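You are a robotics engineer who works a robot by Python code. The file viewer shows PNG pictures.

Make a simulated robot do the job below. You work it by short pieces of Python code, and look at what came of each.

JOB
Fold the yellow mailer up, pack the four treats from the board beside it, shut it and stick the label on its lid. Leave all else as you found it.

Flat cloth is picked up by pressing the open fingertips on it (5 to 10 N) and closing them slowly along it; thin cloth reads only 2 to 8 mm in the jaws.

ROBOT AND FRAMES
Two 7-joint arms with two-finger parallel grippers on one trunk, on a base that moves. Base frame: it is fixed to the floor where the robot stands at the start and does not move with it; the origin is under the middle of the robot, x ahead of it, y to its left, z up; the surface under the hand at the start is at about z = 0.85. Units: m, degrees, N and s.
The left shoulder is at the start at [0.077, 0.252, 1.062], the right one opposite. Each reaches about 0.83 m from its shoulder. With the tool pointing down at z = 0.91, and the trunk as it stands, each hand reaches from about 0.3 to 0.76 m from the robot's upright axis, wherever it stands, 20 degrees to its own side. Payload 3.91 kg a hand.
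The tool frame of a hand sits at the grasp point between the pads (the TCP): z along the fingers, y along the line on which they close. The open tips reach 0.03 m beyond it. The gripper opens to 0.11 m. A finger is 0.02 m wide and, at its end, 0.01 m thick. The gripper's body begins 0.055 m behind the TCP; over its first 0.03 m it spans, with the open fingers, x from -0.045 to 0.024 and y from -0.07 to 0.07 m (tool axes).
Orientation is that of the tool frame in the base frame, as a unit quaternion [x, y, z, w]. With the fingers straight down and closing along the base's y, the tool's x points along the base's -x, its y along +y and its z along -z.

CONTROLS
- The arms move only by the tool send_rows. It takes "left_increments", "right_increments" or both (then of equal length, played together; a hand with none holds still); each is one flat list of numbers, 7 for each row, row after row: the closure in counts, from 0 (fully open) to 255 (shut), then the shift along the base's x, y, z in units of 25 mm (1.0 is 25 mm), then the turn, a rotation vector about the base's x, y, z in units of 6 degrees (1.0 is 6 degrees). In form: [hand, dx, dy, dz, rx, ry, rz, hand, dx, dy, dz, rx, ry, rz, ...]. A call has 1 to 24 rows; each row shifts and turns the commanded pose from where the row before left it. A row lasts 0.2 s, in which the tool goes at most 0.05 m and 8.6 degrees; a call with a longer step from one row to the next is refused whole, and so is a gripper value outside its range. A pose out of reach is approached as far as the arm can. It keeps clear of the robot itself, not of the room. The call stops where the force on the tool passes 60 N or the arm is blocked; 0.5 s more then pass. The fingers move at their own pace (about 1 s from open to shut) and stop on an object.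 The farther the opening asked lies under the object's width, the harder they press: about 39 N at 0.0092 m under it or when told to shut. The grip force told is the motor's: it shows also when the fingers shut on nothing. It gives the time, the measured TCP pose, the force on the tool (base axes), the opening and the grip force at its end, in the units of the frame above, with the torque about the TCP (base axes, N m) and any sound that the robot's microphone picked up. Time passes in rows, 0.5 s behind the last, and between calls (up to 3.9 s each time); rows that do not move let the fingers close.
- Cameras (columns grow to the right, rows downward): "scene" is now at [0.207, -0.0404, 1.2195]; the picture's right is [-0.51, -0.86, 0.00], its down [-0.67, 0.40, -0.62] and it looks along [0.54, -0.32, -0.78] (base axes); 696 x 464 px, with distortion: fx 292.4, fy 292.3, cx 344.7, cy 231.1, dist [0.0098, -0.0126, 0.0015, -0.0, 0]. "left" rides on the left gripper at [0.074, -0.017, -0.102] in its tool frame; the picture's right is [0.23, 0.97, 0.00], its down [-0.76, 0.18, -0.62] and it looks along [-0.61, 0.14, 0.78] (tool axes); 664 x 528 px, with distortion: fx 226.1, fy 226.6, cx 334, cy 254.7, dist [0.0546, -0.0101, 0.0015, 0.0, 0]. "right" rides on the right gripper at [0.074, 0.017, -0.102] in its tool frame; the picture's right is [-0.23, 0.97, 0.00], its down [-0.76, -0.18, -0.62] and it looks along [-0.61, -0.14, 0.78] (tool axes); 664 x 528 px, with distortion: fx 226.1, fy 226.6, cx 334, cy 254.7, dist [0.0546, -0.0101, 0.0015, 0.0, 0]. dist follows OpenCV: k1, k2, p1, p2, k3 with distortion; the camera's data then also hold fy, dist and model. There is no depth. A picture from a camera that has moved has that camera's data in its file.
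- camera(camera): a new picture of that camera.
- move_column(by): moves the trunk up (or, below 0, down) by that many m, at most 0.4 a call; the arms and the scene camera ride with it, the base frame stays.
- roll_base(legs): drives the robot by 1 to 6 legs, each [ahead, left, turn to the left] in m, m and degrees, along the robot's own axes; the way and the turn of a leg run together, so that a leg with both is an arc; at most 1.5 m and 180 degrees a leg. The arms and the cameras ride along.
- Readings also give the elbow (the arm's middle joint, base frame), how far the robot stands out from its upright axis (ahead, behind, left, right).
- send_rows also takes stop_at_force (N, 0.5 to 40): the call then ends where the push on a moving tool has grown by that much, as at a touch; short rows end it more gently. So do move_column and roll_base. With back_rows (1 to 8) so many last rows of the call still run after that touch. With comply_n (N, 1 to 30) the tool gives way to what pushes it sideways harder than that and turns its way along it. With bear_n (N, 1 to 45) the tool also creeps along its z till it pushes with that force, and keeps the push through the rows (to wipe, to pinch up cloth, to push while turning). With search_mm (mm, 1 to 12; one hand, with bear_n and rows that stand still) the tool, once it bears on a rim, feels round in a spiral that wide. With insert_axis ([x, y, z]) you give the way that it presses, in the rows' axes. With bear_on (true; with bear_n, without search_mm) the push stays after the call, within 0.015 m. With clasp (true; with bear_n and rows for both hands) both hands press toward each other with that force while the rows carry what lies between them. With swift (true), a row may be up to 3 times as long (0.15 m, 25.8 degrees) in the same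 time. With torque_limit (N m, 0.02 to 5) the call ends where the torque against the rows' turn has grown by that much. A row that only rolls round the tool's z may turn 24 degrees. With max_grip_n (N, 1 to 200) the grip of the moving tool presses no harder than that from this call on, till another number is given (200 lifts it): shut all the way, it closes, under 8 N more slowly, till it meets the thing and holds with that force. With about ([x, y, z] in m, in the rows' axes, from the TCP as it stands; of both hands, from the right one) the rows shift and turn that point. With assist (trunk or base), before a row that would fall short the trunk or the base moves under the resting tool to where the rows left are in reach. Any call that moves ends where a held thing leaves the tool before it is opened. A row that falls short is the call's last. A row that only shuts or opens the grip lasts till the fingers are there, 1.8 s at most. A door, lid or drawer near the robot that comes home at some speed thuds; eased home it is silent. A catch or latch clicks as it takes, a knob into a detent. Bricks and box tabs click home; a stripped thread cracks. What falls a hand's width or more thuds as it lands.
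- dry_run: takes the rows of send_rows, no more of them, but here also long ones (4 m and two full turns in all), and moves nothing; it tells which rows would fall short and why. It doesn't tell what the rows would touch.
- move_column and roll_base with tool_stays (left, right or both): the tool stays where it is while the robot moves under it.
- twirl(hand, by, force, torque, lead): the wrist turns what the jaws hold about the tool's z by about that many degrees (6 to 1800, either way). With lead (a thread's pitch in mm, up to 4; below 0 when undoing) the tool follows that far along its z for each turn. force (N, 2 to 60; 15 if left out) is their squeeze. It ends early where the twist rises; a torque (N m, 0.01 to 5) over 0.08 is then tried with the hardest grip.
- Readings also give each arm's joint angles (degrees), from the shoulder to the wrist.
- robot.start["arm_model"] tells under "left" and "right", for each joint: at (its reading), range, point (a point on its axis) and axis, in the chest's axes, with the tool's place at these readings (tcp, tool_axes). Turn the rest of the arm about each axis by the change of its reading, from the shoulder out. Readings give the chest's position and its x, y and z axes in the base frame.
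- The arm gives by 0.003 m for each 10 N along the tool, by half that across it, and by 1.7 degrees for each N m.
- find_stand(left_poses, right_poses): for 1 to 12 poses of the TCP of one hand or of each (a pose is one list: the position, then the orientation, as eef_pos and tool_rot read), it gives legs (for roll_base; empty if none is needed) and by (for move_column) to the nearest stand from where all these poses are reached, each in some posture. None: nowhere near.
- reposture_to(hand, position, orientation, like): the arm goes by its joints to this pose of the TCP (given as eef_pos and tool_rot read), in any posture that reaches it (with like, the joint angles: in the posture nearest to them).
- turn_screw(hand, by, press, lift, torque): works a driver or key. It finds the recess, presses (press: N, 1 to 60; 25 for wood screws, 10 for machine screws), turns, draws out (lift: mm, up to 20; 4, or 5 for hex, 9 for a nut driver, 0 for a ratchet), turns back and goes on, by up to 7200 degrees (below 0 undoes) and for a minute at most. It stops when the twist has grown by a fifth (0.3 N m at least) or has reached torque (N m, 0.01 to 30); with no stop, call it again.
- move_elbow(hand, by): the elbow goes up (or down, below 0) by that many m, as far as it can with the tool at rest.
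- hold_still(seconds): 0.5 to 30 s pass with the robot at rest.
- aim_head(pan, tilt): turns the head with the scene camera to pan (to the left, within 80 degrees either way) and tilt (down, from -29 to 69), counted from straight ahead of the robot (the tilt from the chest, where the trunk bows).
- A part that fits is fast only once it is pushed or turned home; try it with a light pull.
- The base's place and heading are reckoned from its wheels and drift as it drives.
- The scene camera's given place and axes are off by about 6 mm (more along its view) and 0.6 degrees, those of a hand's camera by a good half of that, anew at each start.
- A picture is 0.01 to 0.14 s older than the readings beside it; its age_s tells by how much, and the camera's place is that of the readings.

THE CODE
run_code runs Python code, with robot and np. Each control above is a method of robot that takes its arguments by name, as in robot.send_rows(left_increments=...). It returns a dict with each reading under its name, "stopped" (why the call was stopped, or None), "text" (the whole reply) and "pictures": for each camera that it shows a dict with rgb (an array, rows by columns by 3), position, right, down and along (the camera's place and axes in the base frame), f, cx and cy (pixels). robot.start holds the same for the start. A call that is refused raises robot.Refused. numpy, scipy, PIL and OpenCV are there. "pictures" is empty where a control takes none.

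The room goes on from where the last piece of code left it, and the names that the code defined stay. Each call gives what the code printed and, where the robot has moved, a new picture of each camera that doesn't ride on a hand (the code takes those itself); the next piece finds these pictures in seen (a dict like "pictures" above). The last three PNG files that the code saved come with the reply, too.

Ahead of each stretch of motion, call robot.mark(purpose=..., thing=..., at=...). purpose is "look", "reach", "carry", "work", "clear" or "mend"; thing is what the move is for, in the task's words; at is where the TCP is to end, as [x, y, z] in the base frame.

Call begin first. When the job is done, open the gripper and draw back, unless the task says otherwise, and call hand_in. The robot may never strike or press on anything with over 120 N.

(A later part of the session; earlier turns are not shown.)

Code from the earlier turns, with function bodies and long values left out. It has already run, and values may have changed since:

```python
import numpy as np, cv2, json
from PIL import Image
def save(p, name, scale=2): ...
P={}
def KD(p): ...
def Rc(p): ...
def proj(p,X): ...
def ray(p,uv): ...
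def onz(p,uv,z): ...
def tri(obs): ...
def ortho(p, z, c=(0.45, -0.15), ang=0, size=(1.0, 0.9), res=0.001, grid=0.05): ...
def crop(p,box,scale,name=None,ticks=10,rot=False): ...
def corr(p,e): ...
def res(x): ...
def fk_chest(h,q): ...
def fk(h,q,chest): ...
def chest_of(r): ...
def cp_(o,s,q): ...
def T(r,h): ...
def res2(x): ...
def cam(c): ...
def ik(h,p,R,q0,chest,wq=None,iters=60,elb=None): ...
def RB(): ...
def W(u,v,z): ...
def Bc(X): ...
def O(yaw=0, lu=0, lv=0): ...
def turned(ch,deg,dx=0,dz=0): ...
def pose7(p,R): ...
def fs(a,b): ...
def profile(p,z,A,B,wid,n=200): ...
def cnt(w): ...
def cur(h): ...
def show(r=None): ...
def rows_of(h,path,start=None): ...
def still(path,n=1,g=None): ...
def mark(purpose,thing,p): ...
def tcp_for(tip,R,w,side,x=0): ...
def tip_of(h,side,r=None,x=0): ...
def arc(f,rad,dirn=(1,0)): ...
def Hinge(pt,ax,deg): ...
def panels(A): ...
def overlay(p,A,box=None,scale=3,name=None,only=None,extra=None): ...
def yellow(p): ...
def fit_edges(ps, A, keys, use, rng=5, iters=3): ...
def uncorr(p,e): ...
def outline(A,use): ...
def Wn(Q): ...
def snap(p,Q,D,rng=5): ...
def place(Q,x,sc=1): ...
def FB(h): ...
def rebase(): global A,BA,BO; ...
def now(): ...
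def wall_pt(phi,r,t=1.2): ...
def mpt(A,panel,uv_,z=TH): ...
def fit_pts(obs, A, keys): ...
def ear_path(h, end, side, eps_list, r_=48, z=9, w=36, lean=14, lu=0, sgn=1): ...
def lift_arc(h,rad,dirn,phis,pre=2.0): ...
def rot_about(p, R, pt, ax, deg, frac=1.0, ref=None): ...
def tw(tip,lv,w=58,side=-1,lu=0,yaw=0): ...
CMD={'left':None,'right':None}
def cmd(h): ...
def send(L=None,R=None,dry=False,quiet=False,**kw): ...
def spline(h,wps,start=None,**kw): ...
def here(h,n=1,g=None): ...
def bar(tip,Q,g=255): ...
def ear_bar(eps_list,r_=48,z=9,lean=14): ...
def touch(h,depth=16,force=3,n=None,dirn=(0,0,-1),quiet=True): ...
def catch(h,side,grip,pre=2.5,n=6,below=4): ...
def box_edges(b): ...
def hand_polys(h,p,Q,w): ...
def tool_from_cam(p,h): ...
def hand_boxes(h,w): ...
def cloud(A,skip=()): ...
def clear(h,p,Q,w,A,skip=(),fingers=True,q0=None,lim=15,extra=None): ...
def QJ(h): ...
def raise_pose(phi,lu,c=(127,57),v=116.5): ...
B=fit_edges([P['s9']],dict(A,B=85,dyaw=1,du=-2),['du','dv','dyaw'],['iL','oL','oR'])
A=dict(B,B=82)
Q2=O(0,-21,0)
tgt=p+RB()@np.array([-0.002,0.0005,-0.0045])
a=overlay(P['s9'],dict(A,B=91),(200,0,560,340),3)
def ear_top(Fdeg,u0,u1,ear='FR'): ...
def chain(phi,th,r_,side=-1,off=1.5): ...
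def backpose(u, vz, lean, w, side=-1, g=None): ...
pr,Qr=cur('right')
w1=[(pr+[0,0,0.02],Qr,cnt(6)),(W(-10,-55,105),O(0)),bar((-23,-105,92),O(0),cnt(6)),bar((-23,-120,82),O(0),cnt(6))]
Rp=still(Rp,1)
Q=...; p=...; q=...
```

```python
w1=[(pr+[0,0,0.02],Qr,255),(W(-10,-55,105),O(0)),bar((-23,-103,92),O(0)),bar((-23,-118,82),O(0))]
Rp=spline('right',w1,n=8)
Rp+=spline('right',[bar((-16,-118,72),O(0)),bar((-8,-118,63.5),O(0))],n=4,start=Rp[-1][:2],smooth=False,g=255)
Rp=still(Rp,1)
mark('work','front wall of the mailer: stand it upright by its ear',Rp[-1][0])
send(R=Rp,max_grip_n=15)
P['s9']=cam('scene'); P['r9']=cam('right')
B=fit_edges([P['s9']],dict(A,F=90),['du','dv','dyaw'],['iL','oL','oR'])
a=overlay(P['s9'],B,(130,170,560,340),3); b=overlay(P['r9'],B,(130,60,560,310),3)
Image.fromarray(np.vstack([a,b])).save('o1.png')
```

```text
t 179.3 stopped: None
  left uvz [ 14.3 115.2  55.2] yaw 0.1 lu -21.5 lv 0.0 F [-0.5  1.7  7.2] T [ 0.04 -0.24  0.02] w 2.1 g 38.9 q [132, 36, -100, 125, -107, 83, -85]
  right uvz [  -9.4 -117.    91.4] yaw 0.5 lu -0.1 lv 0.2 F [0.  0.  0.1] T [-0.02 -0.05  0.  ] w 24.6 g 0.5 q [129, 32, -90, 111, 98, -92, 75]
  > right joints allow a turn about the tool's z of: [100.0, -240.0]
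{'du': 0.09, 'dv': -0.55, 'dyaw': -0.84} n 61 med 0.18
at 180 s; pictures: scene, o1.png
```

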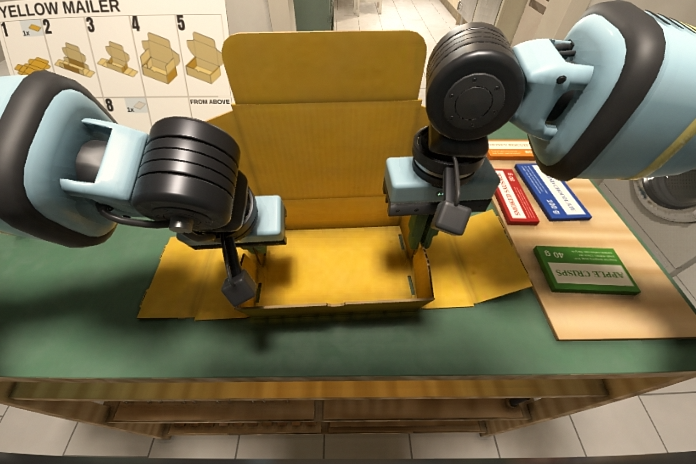

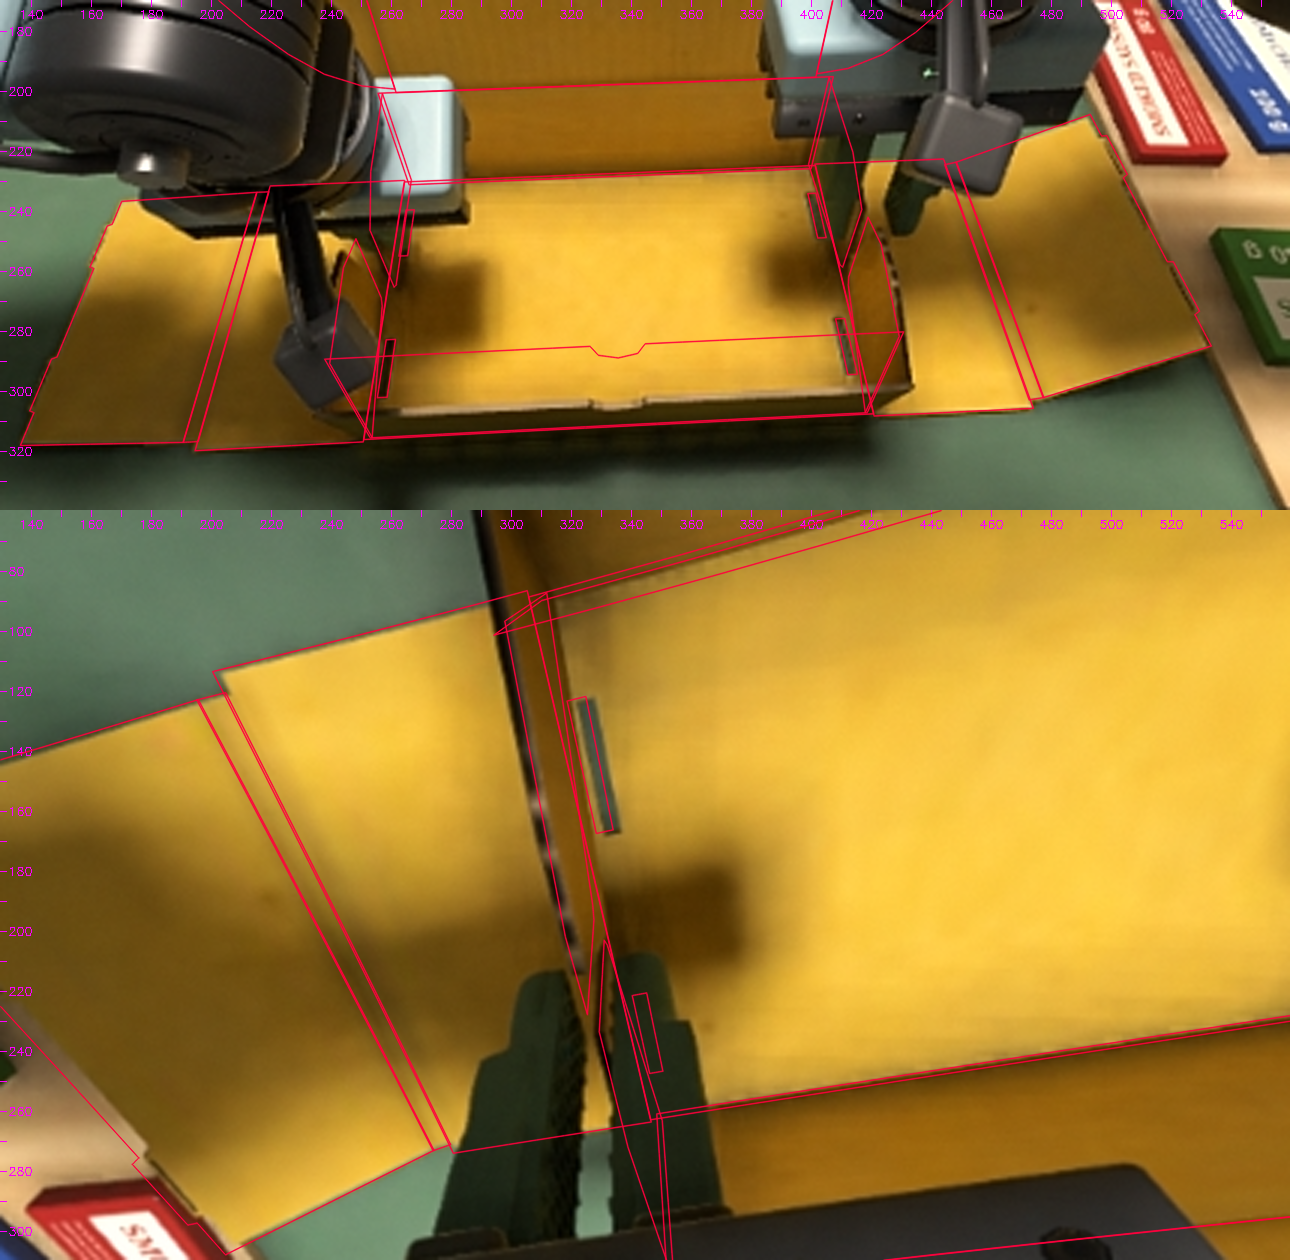

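```python
A=dict(B,F=73); rebase(); CMD['right']=None
print(Bc(cur('right')[0]))
Rp=spline('right',[bar((-6,-118,72),O(0),255),bar((-12,-118,84),O(0)),bar((-24,-118,84),O(0))],n=4)
Rp+=spline('right',[bar((-23,-118,79),O(0)),bar((-16,-118,72),O(0)),bar((-8,-118,63.5),O(0))],n=5,start=Rp[-1][:2],smooth=False,g=255)
mark('mend','front wall of the mailer: stand it upright by its ear',Rp[-1][0])
send(R=Rp,max_grip_n=200)
P['s9']=cam('scene'); P['r9']=cam('right')
B=dict(A,F=90)
a=overlay(P['s9'],B,(130,170,560,340),3); b=overlay(P['r9'],B,(130,60,560,310),3)
Image.fromarray(np.vstack([a,b])).save('o1.png')
```

```text
[  -7.77392863 -116.55081752   91.4       ]
t 182.6 stopped: None
  left uvz [ 12.4 115.6  55.2] yaw 0.9 lu -21.3 lv -0.2 F [0.5 0.9 6.3] T [ 0.07 -0.23 -0.01] w 2.1 g 39.0 q [132, 36, -99, 126, -106, 84, -85]
  right uvz [  -6.  -118.5   95.3] yaw -0.2 lu 0.3 lv -0.2 F [ 1.8 -0.5  2.1] T [-0.02 -0.03 -0.02] w 0.2 g 30.4 q [129, 32, -88, 110, 98, -93, 76]
  > right joints allow a turn about the tool's z of: [100.0, -240.0]
at 183 s; pictures: scene, o1.png
```

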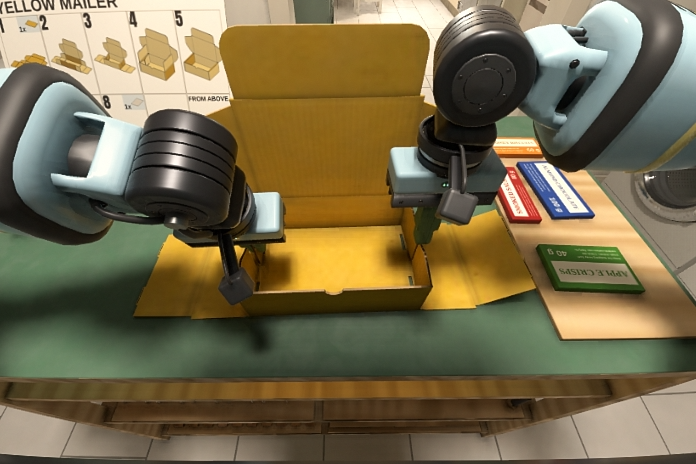

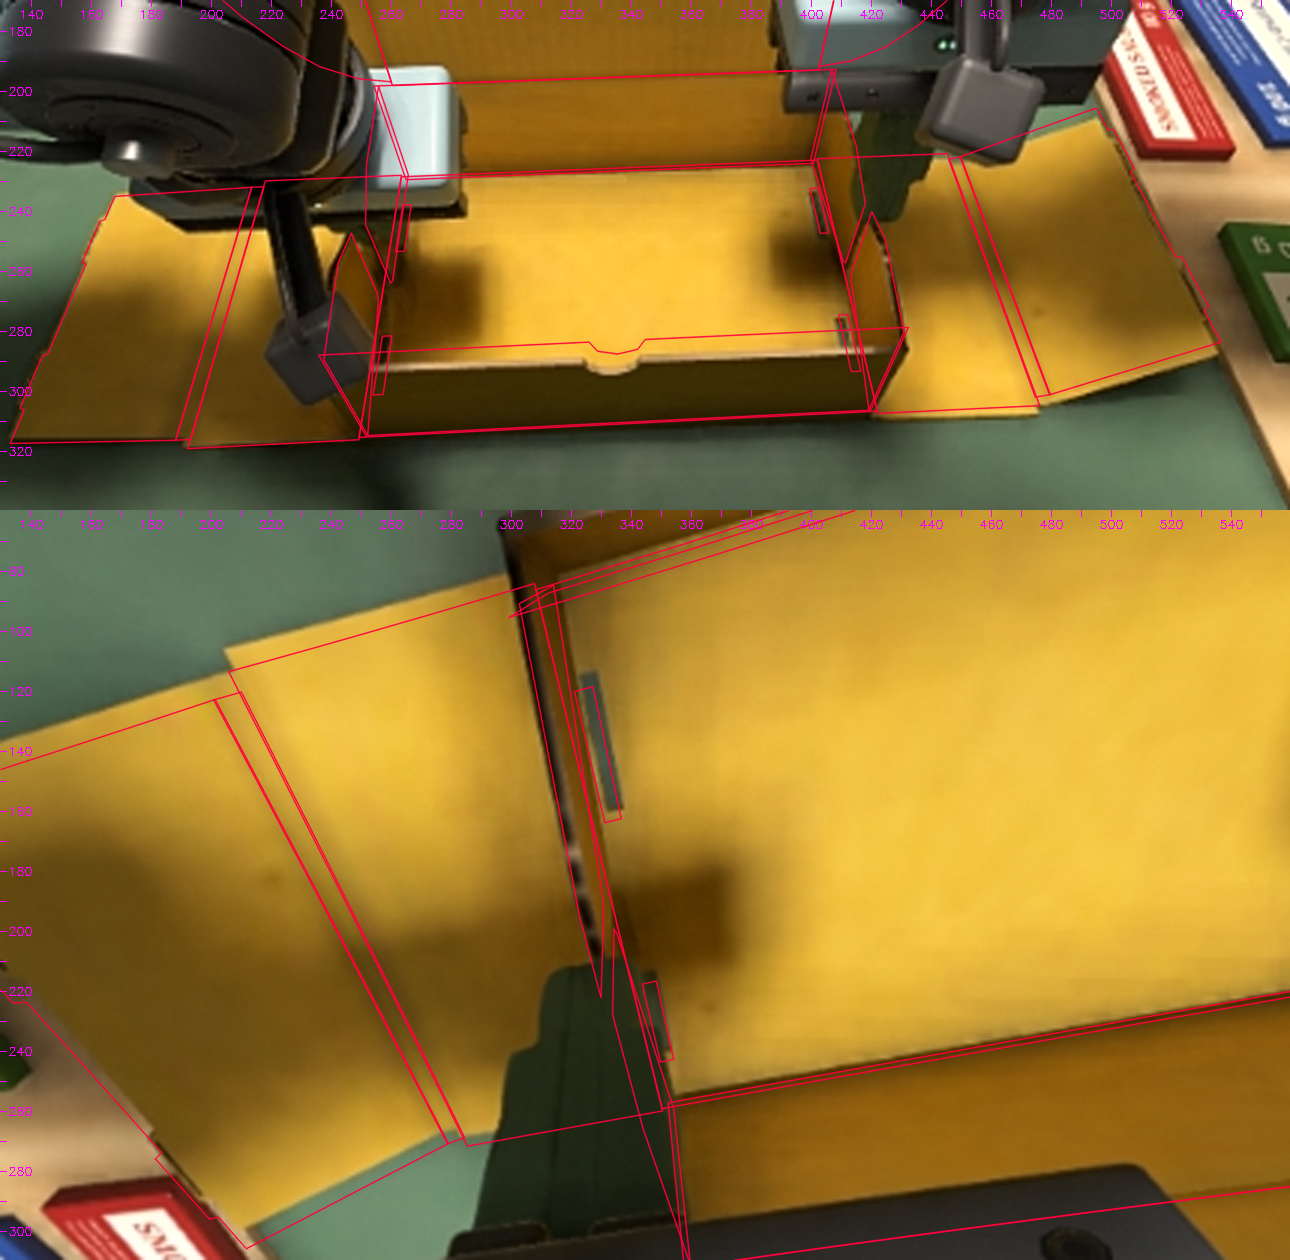

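```python
Rp=spline('right',[bar((-5,-119,60),O(0),255)],n=2,smooth=False)
mark('work','front wall of the mailer: stand it upright by its ear',Rp[-1][0])
send(R=Rp,quiet=True); print(FB('right'))
P['s8']=cam('scene')
wp=[bar((-6,-135,80),O(0,0,-2),255),bar((3,-215,82),O(0,0,-11)),backpose(12,(-274,58),20,0),backpose(12,(-268,28),20,0)]
Rp=spline('right',wp,n=9)
send(R=Rp,dry=True)
mark('reach','right side wall of the mailer',Rp[-1][0])
send(R=Rp)
P['s9']=cam('scene'); P['r9']=cam('right')
B=fit_edges([P['s9']],dict(A,F=85),['du','dv','dyaw'],['iL','oL','oR'])
a=overlay(P['s9'],B,(130,170,560,340),3); b=overlay(P['r9'],B,(180,20,610,310),3)
Image.fromarray(np.vstack([a,b])).save('o1.png')
```

```text
[1.64963539 0.42273288 2.1       ]
dry 9 rows: every row is in reach
t 185.5 stopped: None
  left uvz [ 12.3 115.6  55.2] yaw 0.9 lu -21.3 lv -0.2 F [-0.6 -0.6  6.9] T [ 0.05 -0.22 -0.03] w 2.1 g 39.1 q [133, 36, -99, 126, -106, 84, -85]
  right uvz [  14.1 -287.5   51.5] yaw -0.5 lu -0.1 lv -20.1 F [ 0.8 -0.1 -0.3] T [ 0.02 -0.04 -0.01] w 0.2 g 30.1 q [116, 63, -80, 108, 104, -82, 42]
  > right joints allow a turn about the tool's z of: [130.0, -210.0]
{'du': -1.72, 'dv': 0.7, 'dyaw': -0.72} n 68 med 0.11
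at 185 s; pictures: scene, o1.png
```

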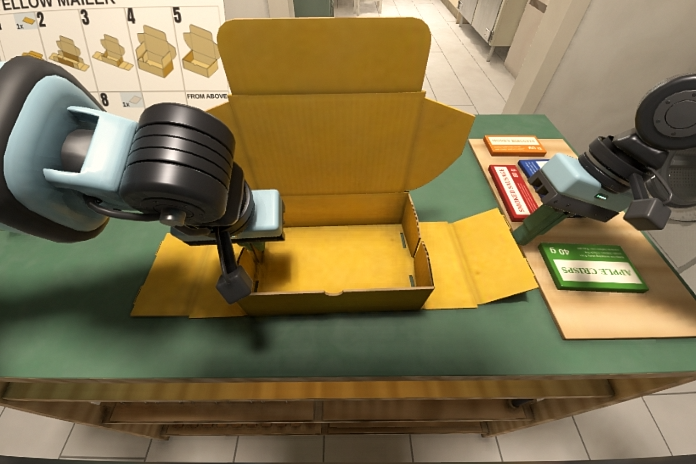

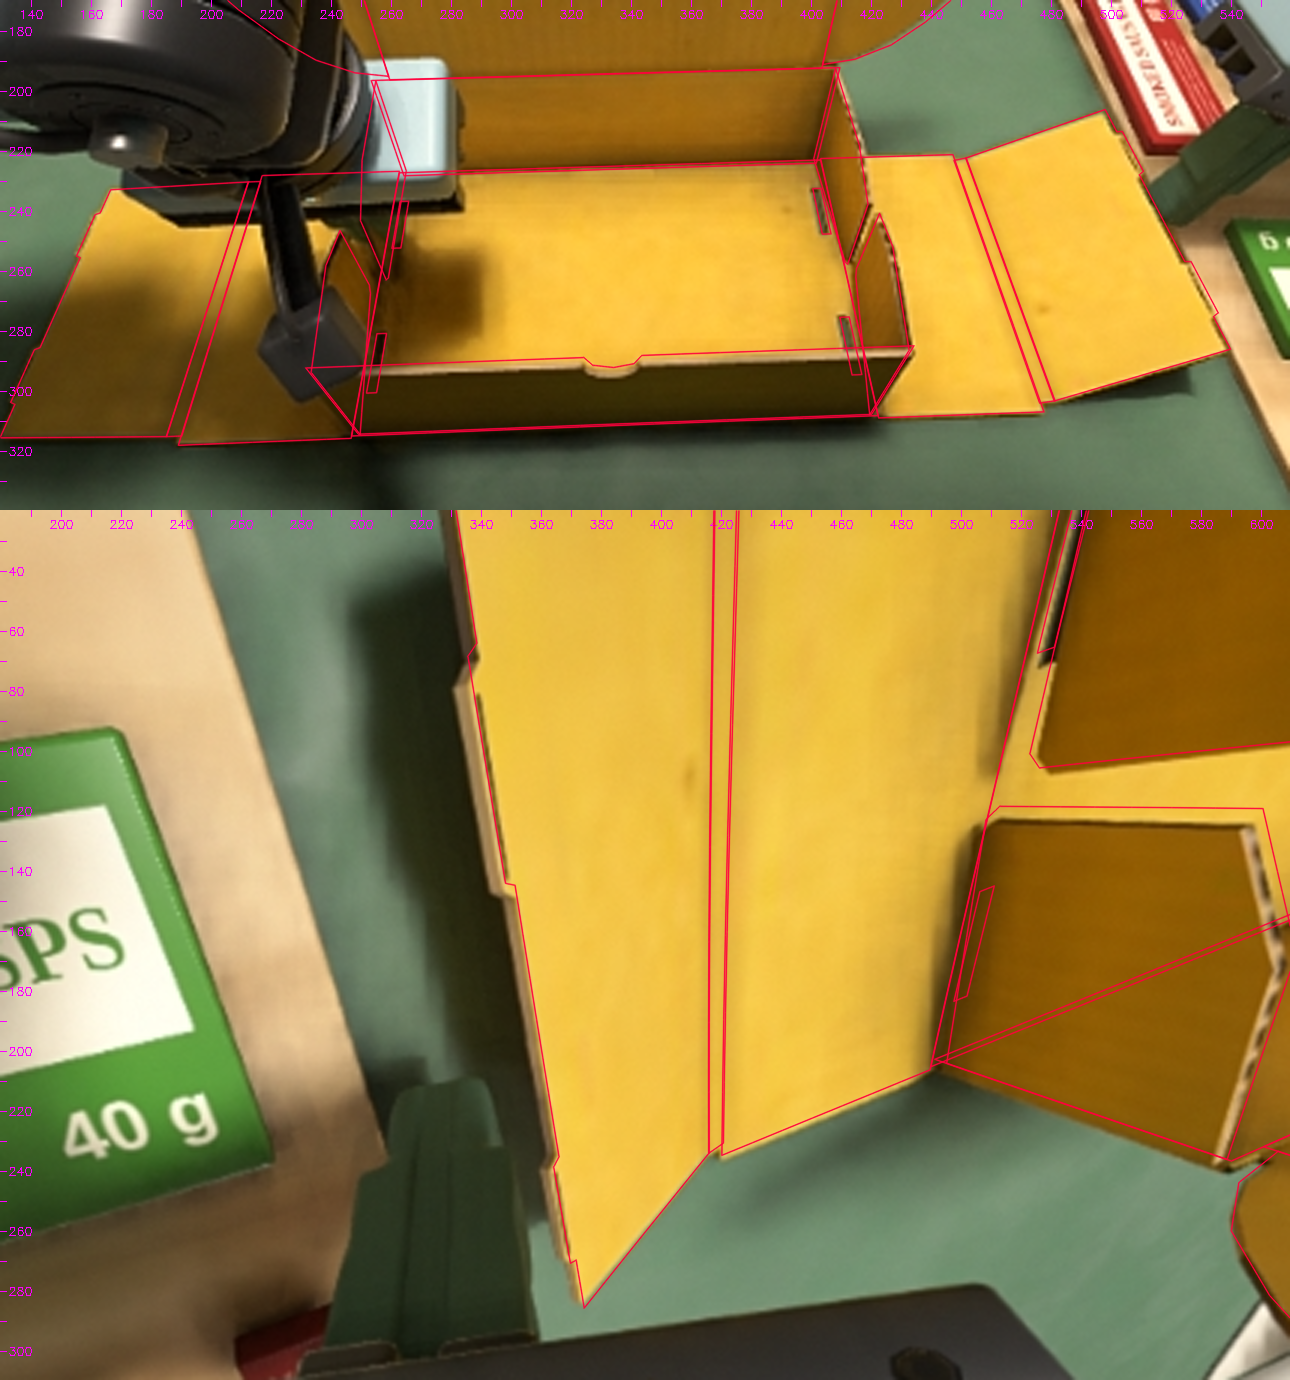

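```python
A=dict(B,F=84); rebase(); CMD['right']=None
def sweep_states(side,u=12,th0=32):
    out=[]
    for th,d in [(th0+4,13),(50,15),(65,18)]:
        v,z=chain(0,th,73.7,side); out.append((0,th,backpose(u,(v-side*d*np.sin(np.radians(20)),z-d*np.cos(np.radians(20))),20,0,side)))
    for phi,th,r_,lean,w in [(0,80,53,20,0),(10,84,52,19,0),(22,84,52,17,0),(35,84,51,15,10),(48,84,50,13,20),(60,84,50,11,30),(72,85,49,9,40),(83,86,48,8,48),(92,89,48,7,52)]:
        out.append((phi,th,backpose(u,chain(phi,th,r_,side),lean,w,side)))
    return out
SS=sweep_states(-1); q=QJ('right')
for phi,th,(p,Q,g) in SS:
    c,q=clear('right',p,Q,110*(1-g/255),dict(A,oR=min(phi,90),sR=th/2,iR=th/2),skip=('base',),q0=q,lim=10); print(phi,th,np.round(Bc(p)),g,c)
send(R=[s[2] for s in SS],dry=True)
```

```text
0 36 [  12. -274.   58.] 255.0 [(-1.0, 'tip1', 'iR'), (8.7, 'fin1', 'iR'), (9.0, 'tip-1', 'iR')]
0 50 [  12. -261.   70.] 255.0 [(-0.8, 'tip1', 'iR'), (7.1, 'fin1', 'iR'), (9.2, 'tip-1', 'iR')]
0 65 [  12. -244.   79.] 255.0 [(-0.7, 'tip1', 'iR'), (5.0, 'fin1', 'iR'), (9.3, 'tip-1', 'iR')]
0 80 [  12. -228.   82.] 255.0 [(-0.6, 'tip1', 'iR'), (3.0, 'fin1', 'iR'), (9.1, 'tip-1', 'iR')]
10 84 [  12. -212.   96.] 255.0 [(-0.8, 'tip1', 'iR'), (5.0, 'fin1', 'iR'), (8.5, 'tip-1', 'iR')]
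22 84 [  12. -195.  111.] 255.0 [(-0.9, 'tip1', 'iR'), (7.5, 'tip-1', 'iR'), (8.7, 'fin1', 'iR')]
35 84 [  12. -179.  121.] 232.0 [(-0.4, 'tip1', 'iR')]
48 84 [  12. -161.  126.] 209.0 [(0.4, 'tip1', 'iR')]
60 84 [  12. -144.  128.] 185.0 [(0.1, 'tip1', 'iR')]
72 85 [  12. -127.  124.] 162.0 [(0.3, 'tip1', 'iR')]
83 86 [  12. -113.  116.] 144.0 [(-0.3, 'tip1', 'iR'), (7.9, 'tip-1', 'oR'), (7.9, 'tip-1', 'sR'), (8.5, 'tip-1', 'iR')]
92 89 [  12. -101.  107.] 134.0 [(-2.8, 'tip1', 'iR'), (4.2, 'tip-1', 'oR'), (4.2, 'tip-1', 'sR'), (6.0, 'tip-1', 'BR'), (9.4, 'tip-1', 'iR')]
dry 12 rows: every row is in reach
at 185 s; pictures: scene
```

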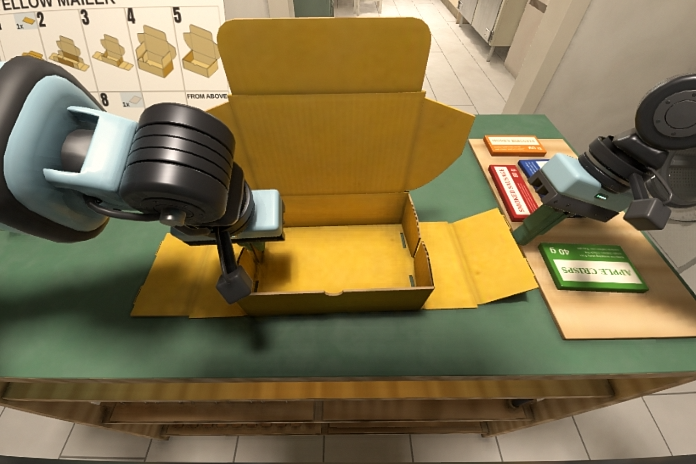

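```python
Rp=[s[2] for s in SS[:8]]
Rp=[(cmd('right')[0]*0.5+Rp[0][0]*0.5,Rp[0][1],255)]+Rp
mark('work','right side wall of the mailer: fold it up',SS[-1][2][0])
send(R=Rp)
P['s9']=cam('scene'); P['r9']=cam('right')
B=dict(A,oR=48,sR=42,iR=42)
a=overlay(P['s9'],B,(130,100,560,340),3); b=overlay(P['r9'],B,(130,20,560,310),3)
Image.fromarray(np.vstack([a,b])).save('o1.png')
```

```text
t 187.8 stopped: None
  left uvz [ 12.6 115.   55.2] yaw 1.7 lu -21.3 lv -0.7 F [-1.2  0.   6.7] T [ 0.02 -0.24 -0.01] w 2.1 g 39.0 q [134, 36, -99, 126, -105, 84, -85]
  right uvz [  10.4 -160.7  125.6] yaw 0.0 lu -0.0 lv -13.4 F [ 0.5 -2.1  2.2] T [0.   0.   0.02] w 19.8 g 0.0 q [129, 44, -82, 110, 105, -89, 66]
  > right joints allow a turn about the tool's z of: [110.0, -240.0]
at 188 s; pictures: scene, o1.png
```

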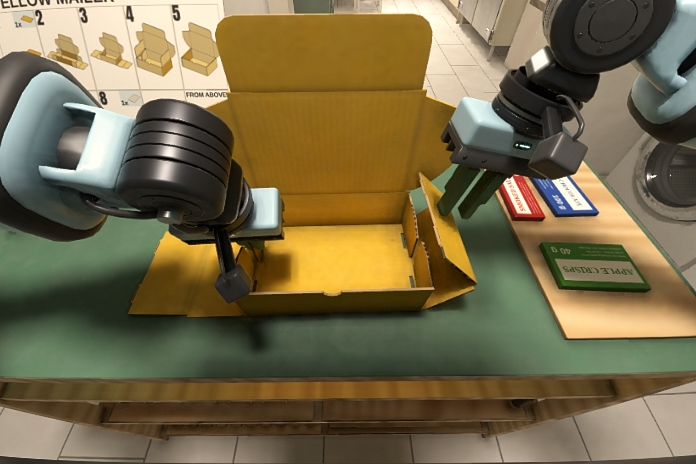

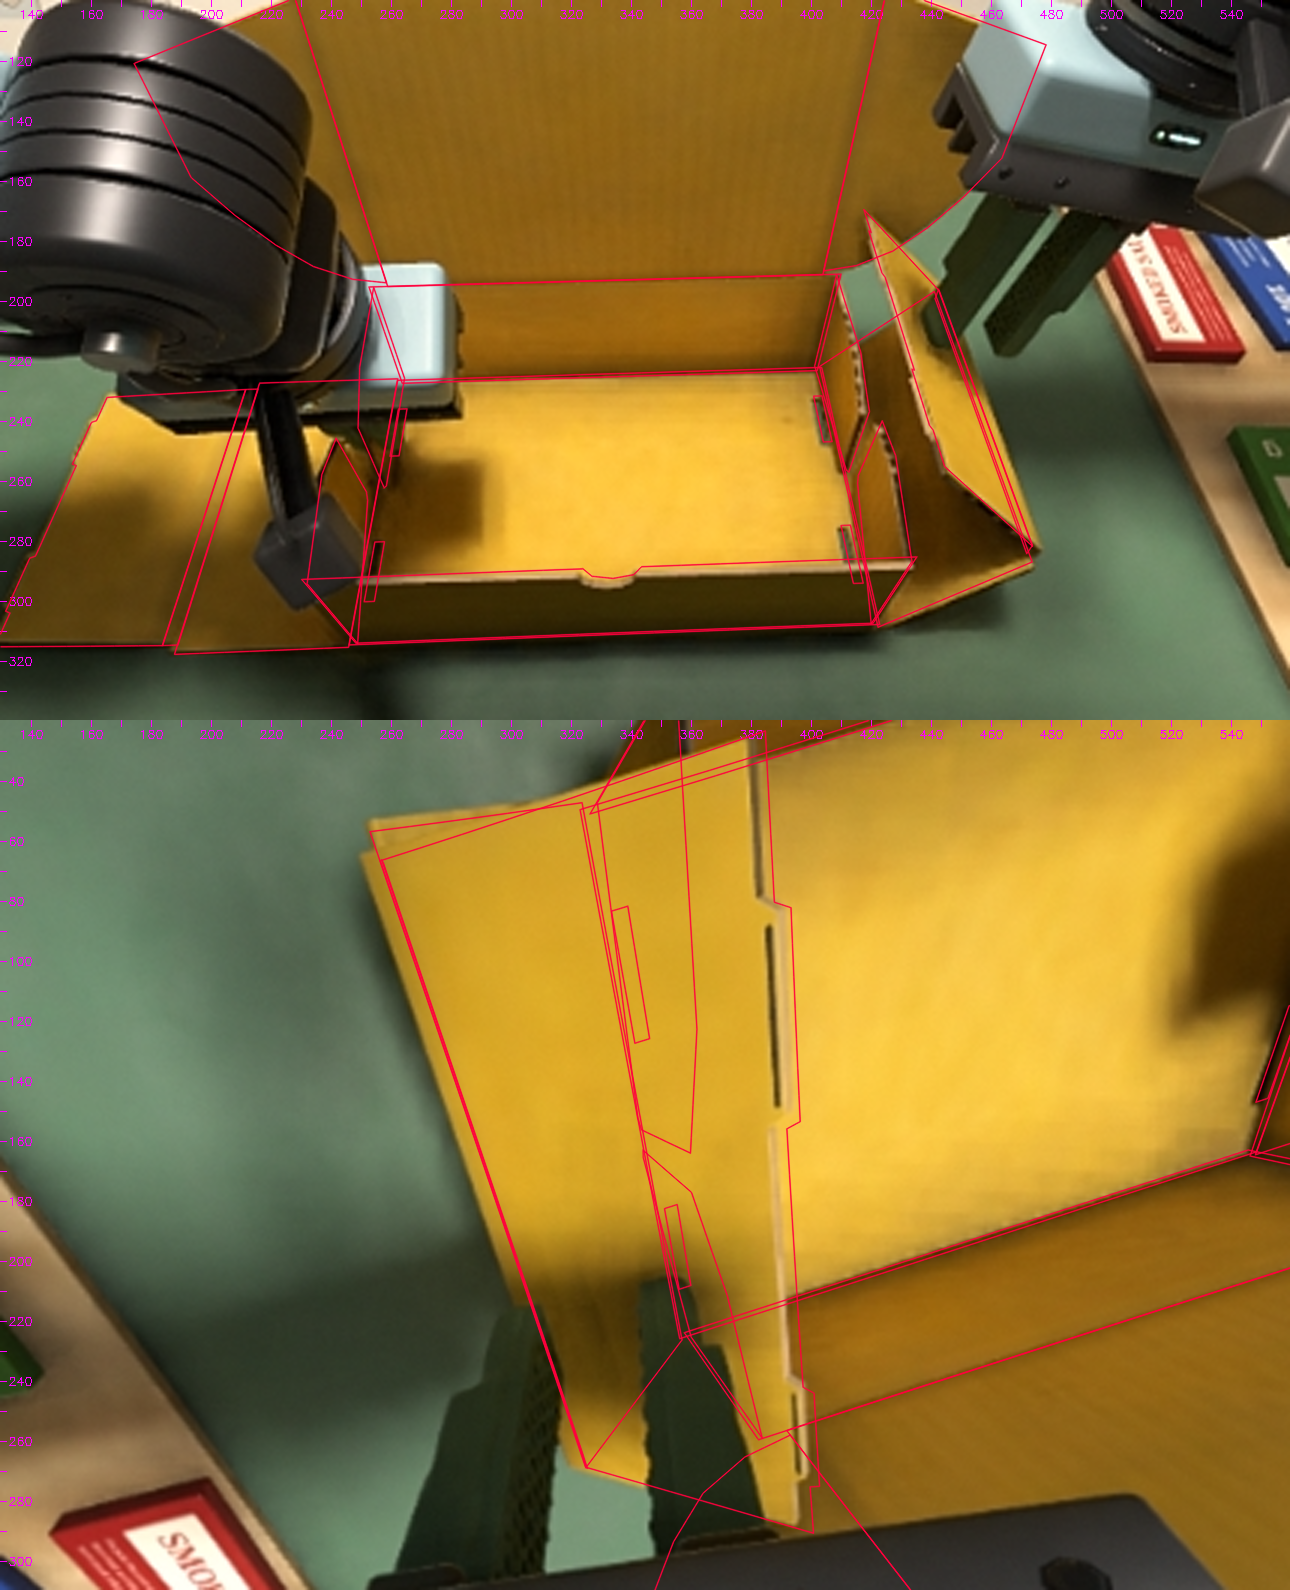

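```python
Rp=[s[2] for s in SS[8:]]
Rp=[(cmd('right')[0]*0.5+Rp[0][0]*0.5,Rp[0][1],197)]+Rp
send(R=Rp)
P['s9']=cam('scene'); P['r9']=cam('right')
B=dict(A,oR=90,sR=46,iR=46,FR=90,BR=90)
a=overlay(P['s9'],B,(200,130,520,340),4); b=overlay(P['r9'],B,(200,20,520,310),4)
Image.fromarray(np.vstack([a,b])).save('o1.png')
```

```text
t 189.3 stopped: None
  left uvz [ 12.7 115.   55.3] yaw 1.7 lu -21.2 lv -0.6 F [0.3 1.3 7.8] T [ 0.05 -0.14  0.07] w 2.1 g 39.2 q [134, 36, -99, 126, -105, 84, -85]
  right uvz [  11.9 -100.2  109.6] yaw -0.1 lu -0.1 lv -6.9 F [-0.1 -3.4  3.3] T [-0.09  0.01  0.07] w 52.6 g 0.5 q [130, 32, -84, 107, 101, -90, 74]
  > right joints allow a turn about the tool's z of: [100.0, -240.0]
at 189 s; pictures: scene, o1.png
```

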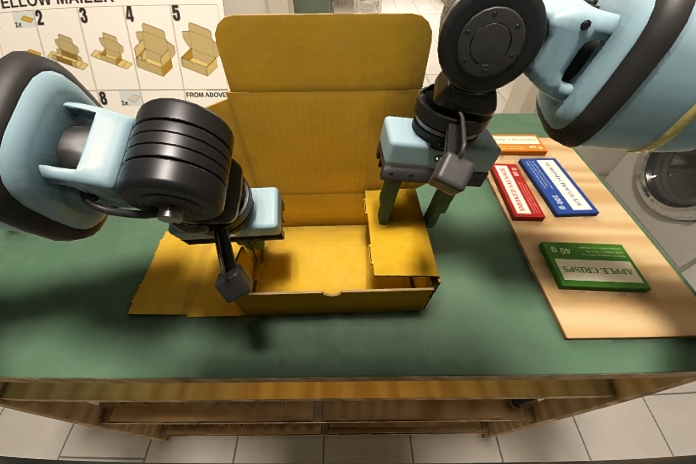

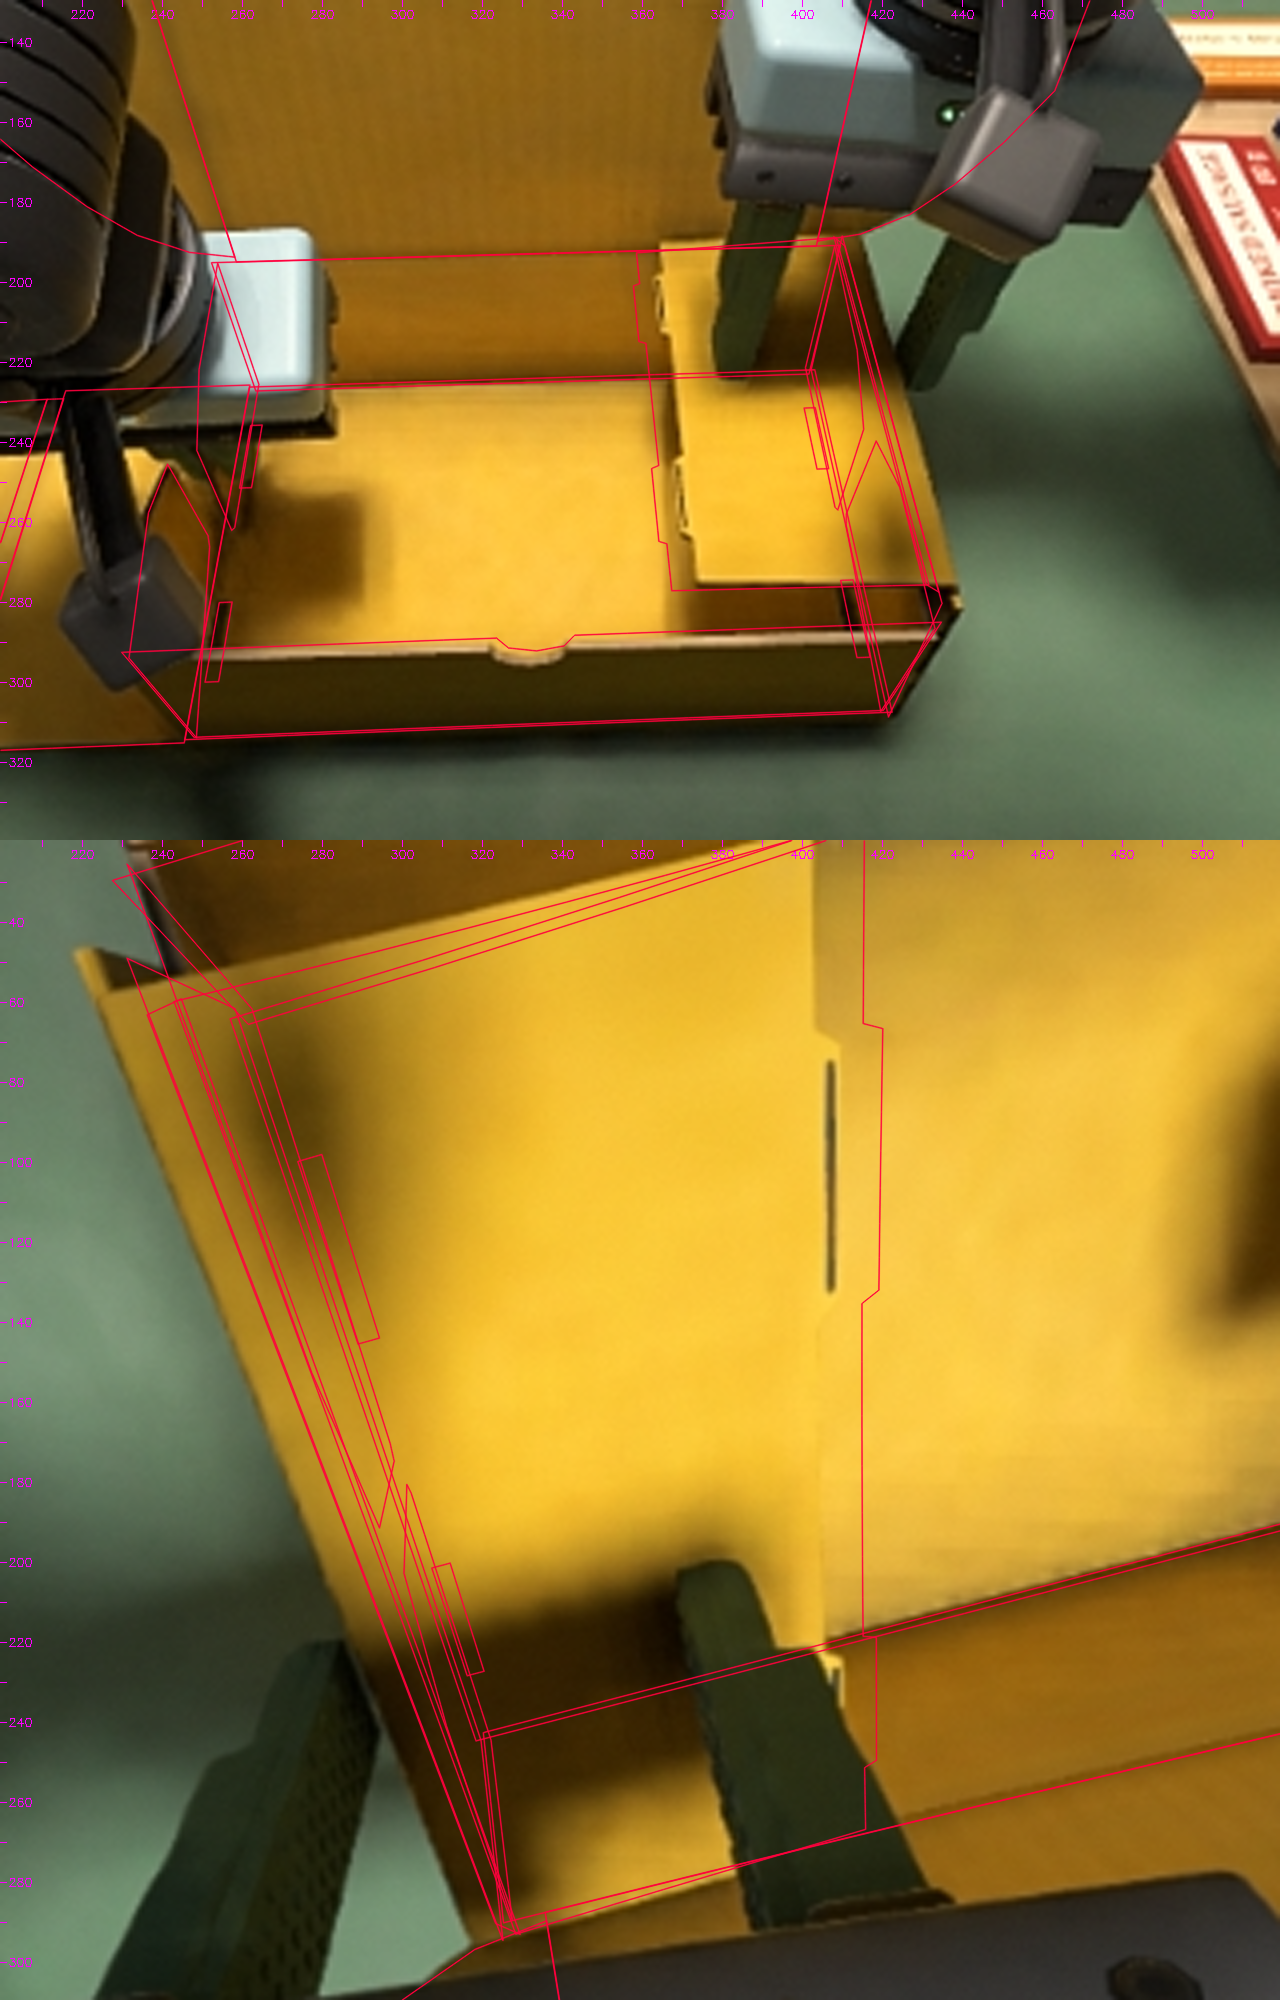

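```python
def strad(u,vo,w,z,lean,side=-1):
    # outer pad's tip edge at (u, vo, z)
    Q=O(0,0,side*lean); return (tcp_for((u,vo,z),Q,w,side),Q,cnt(w))
steps=[(51,68,5),(49,61,3),(45,54,1.5),(40,48,0),(33,43,0),(26,39,0),(19,37,0),(13,36,0),(9,36,0),(6,36,0)]
Rp=[strad(10,-121.5+0.2*i,w,z,l) for i,(w,z,l) in enumerate(steps)]
mark('work','right side wall: roll its inner flap down and lock the tabs',Rp[-1][0])
send(R=still(Rp,2))
P['s9']=cam('scene'); P['r9']=cam('right'); P['l9']=cam('left')
B=dict(A,oR=90,sR=90,iR=90,FR=90,BR=90)
a=overlay(P['s9'],B,(200,130,520,340),4); b=overlay(P['r9'],B,(200,20,520,310),4)
Image.fromarray(np.vstack([a,b])).save('o1.png')
save(P['l9'],'h.png')
```

```text
t 191.8 stopped: None
  left uvz [ 12.4 115.4  55.6] yaw 1.6 lu -21.1 lv -0.5 F [0.2 0.1 7.4] T [ 0.05  0.01 -0.01] w 2.1 g 38.4 q [133, 36, -99, 125, -105, 84, -86]
  right uvz [   8.8 -111.8   70.5] yaw 0.0 lu -0.0 lv -0.6 F [-1.1  5.8  8.6] T [ 0.19 -0.05 -0.06] w 9.3 g 14.1 q [128, 31, -90, 108, 96, -91, 75]
  > right joints allow a turn about the tool's z of: [100.0, -240.0]
at 193 s; pictures: scene, o1.png, h.png
```

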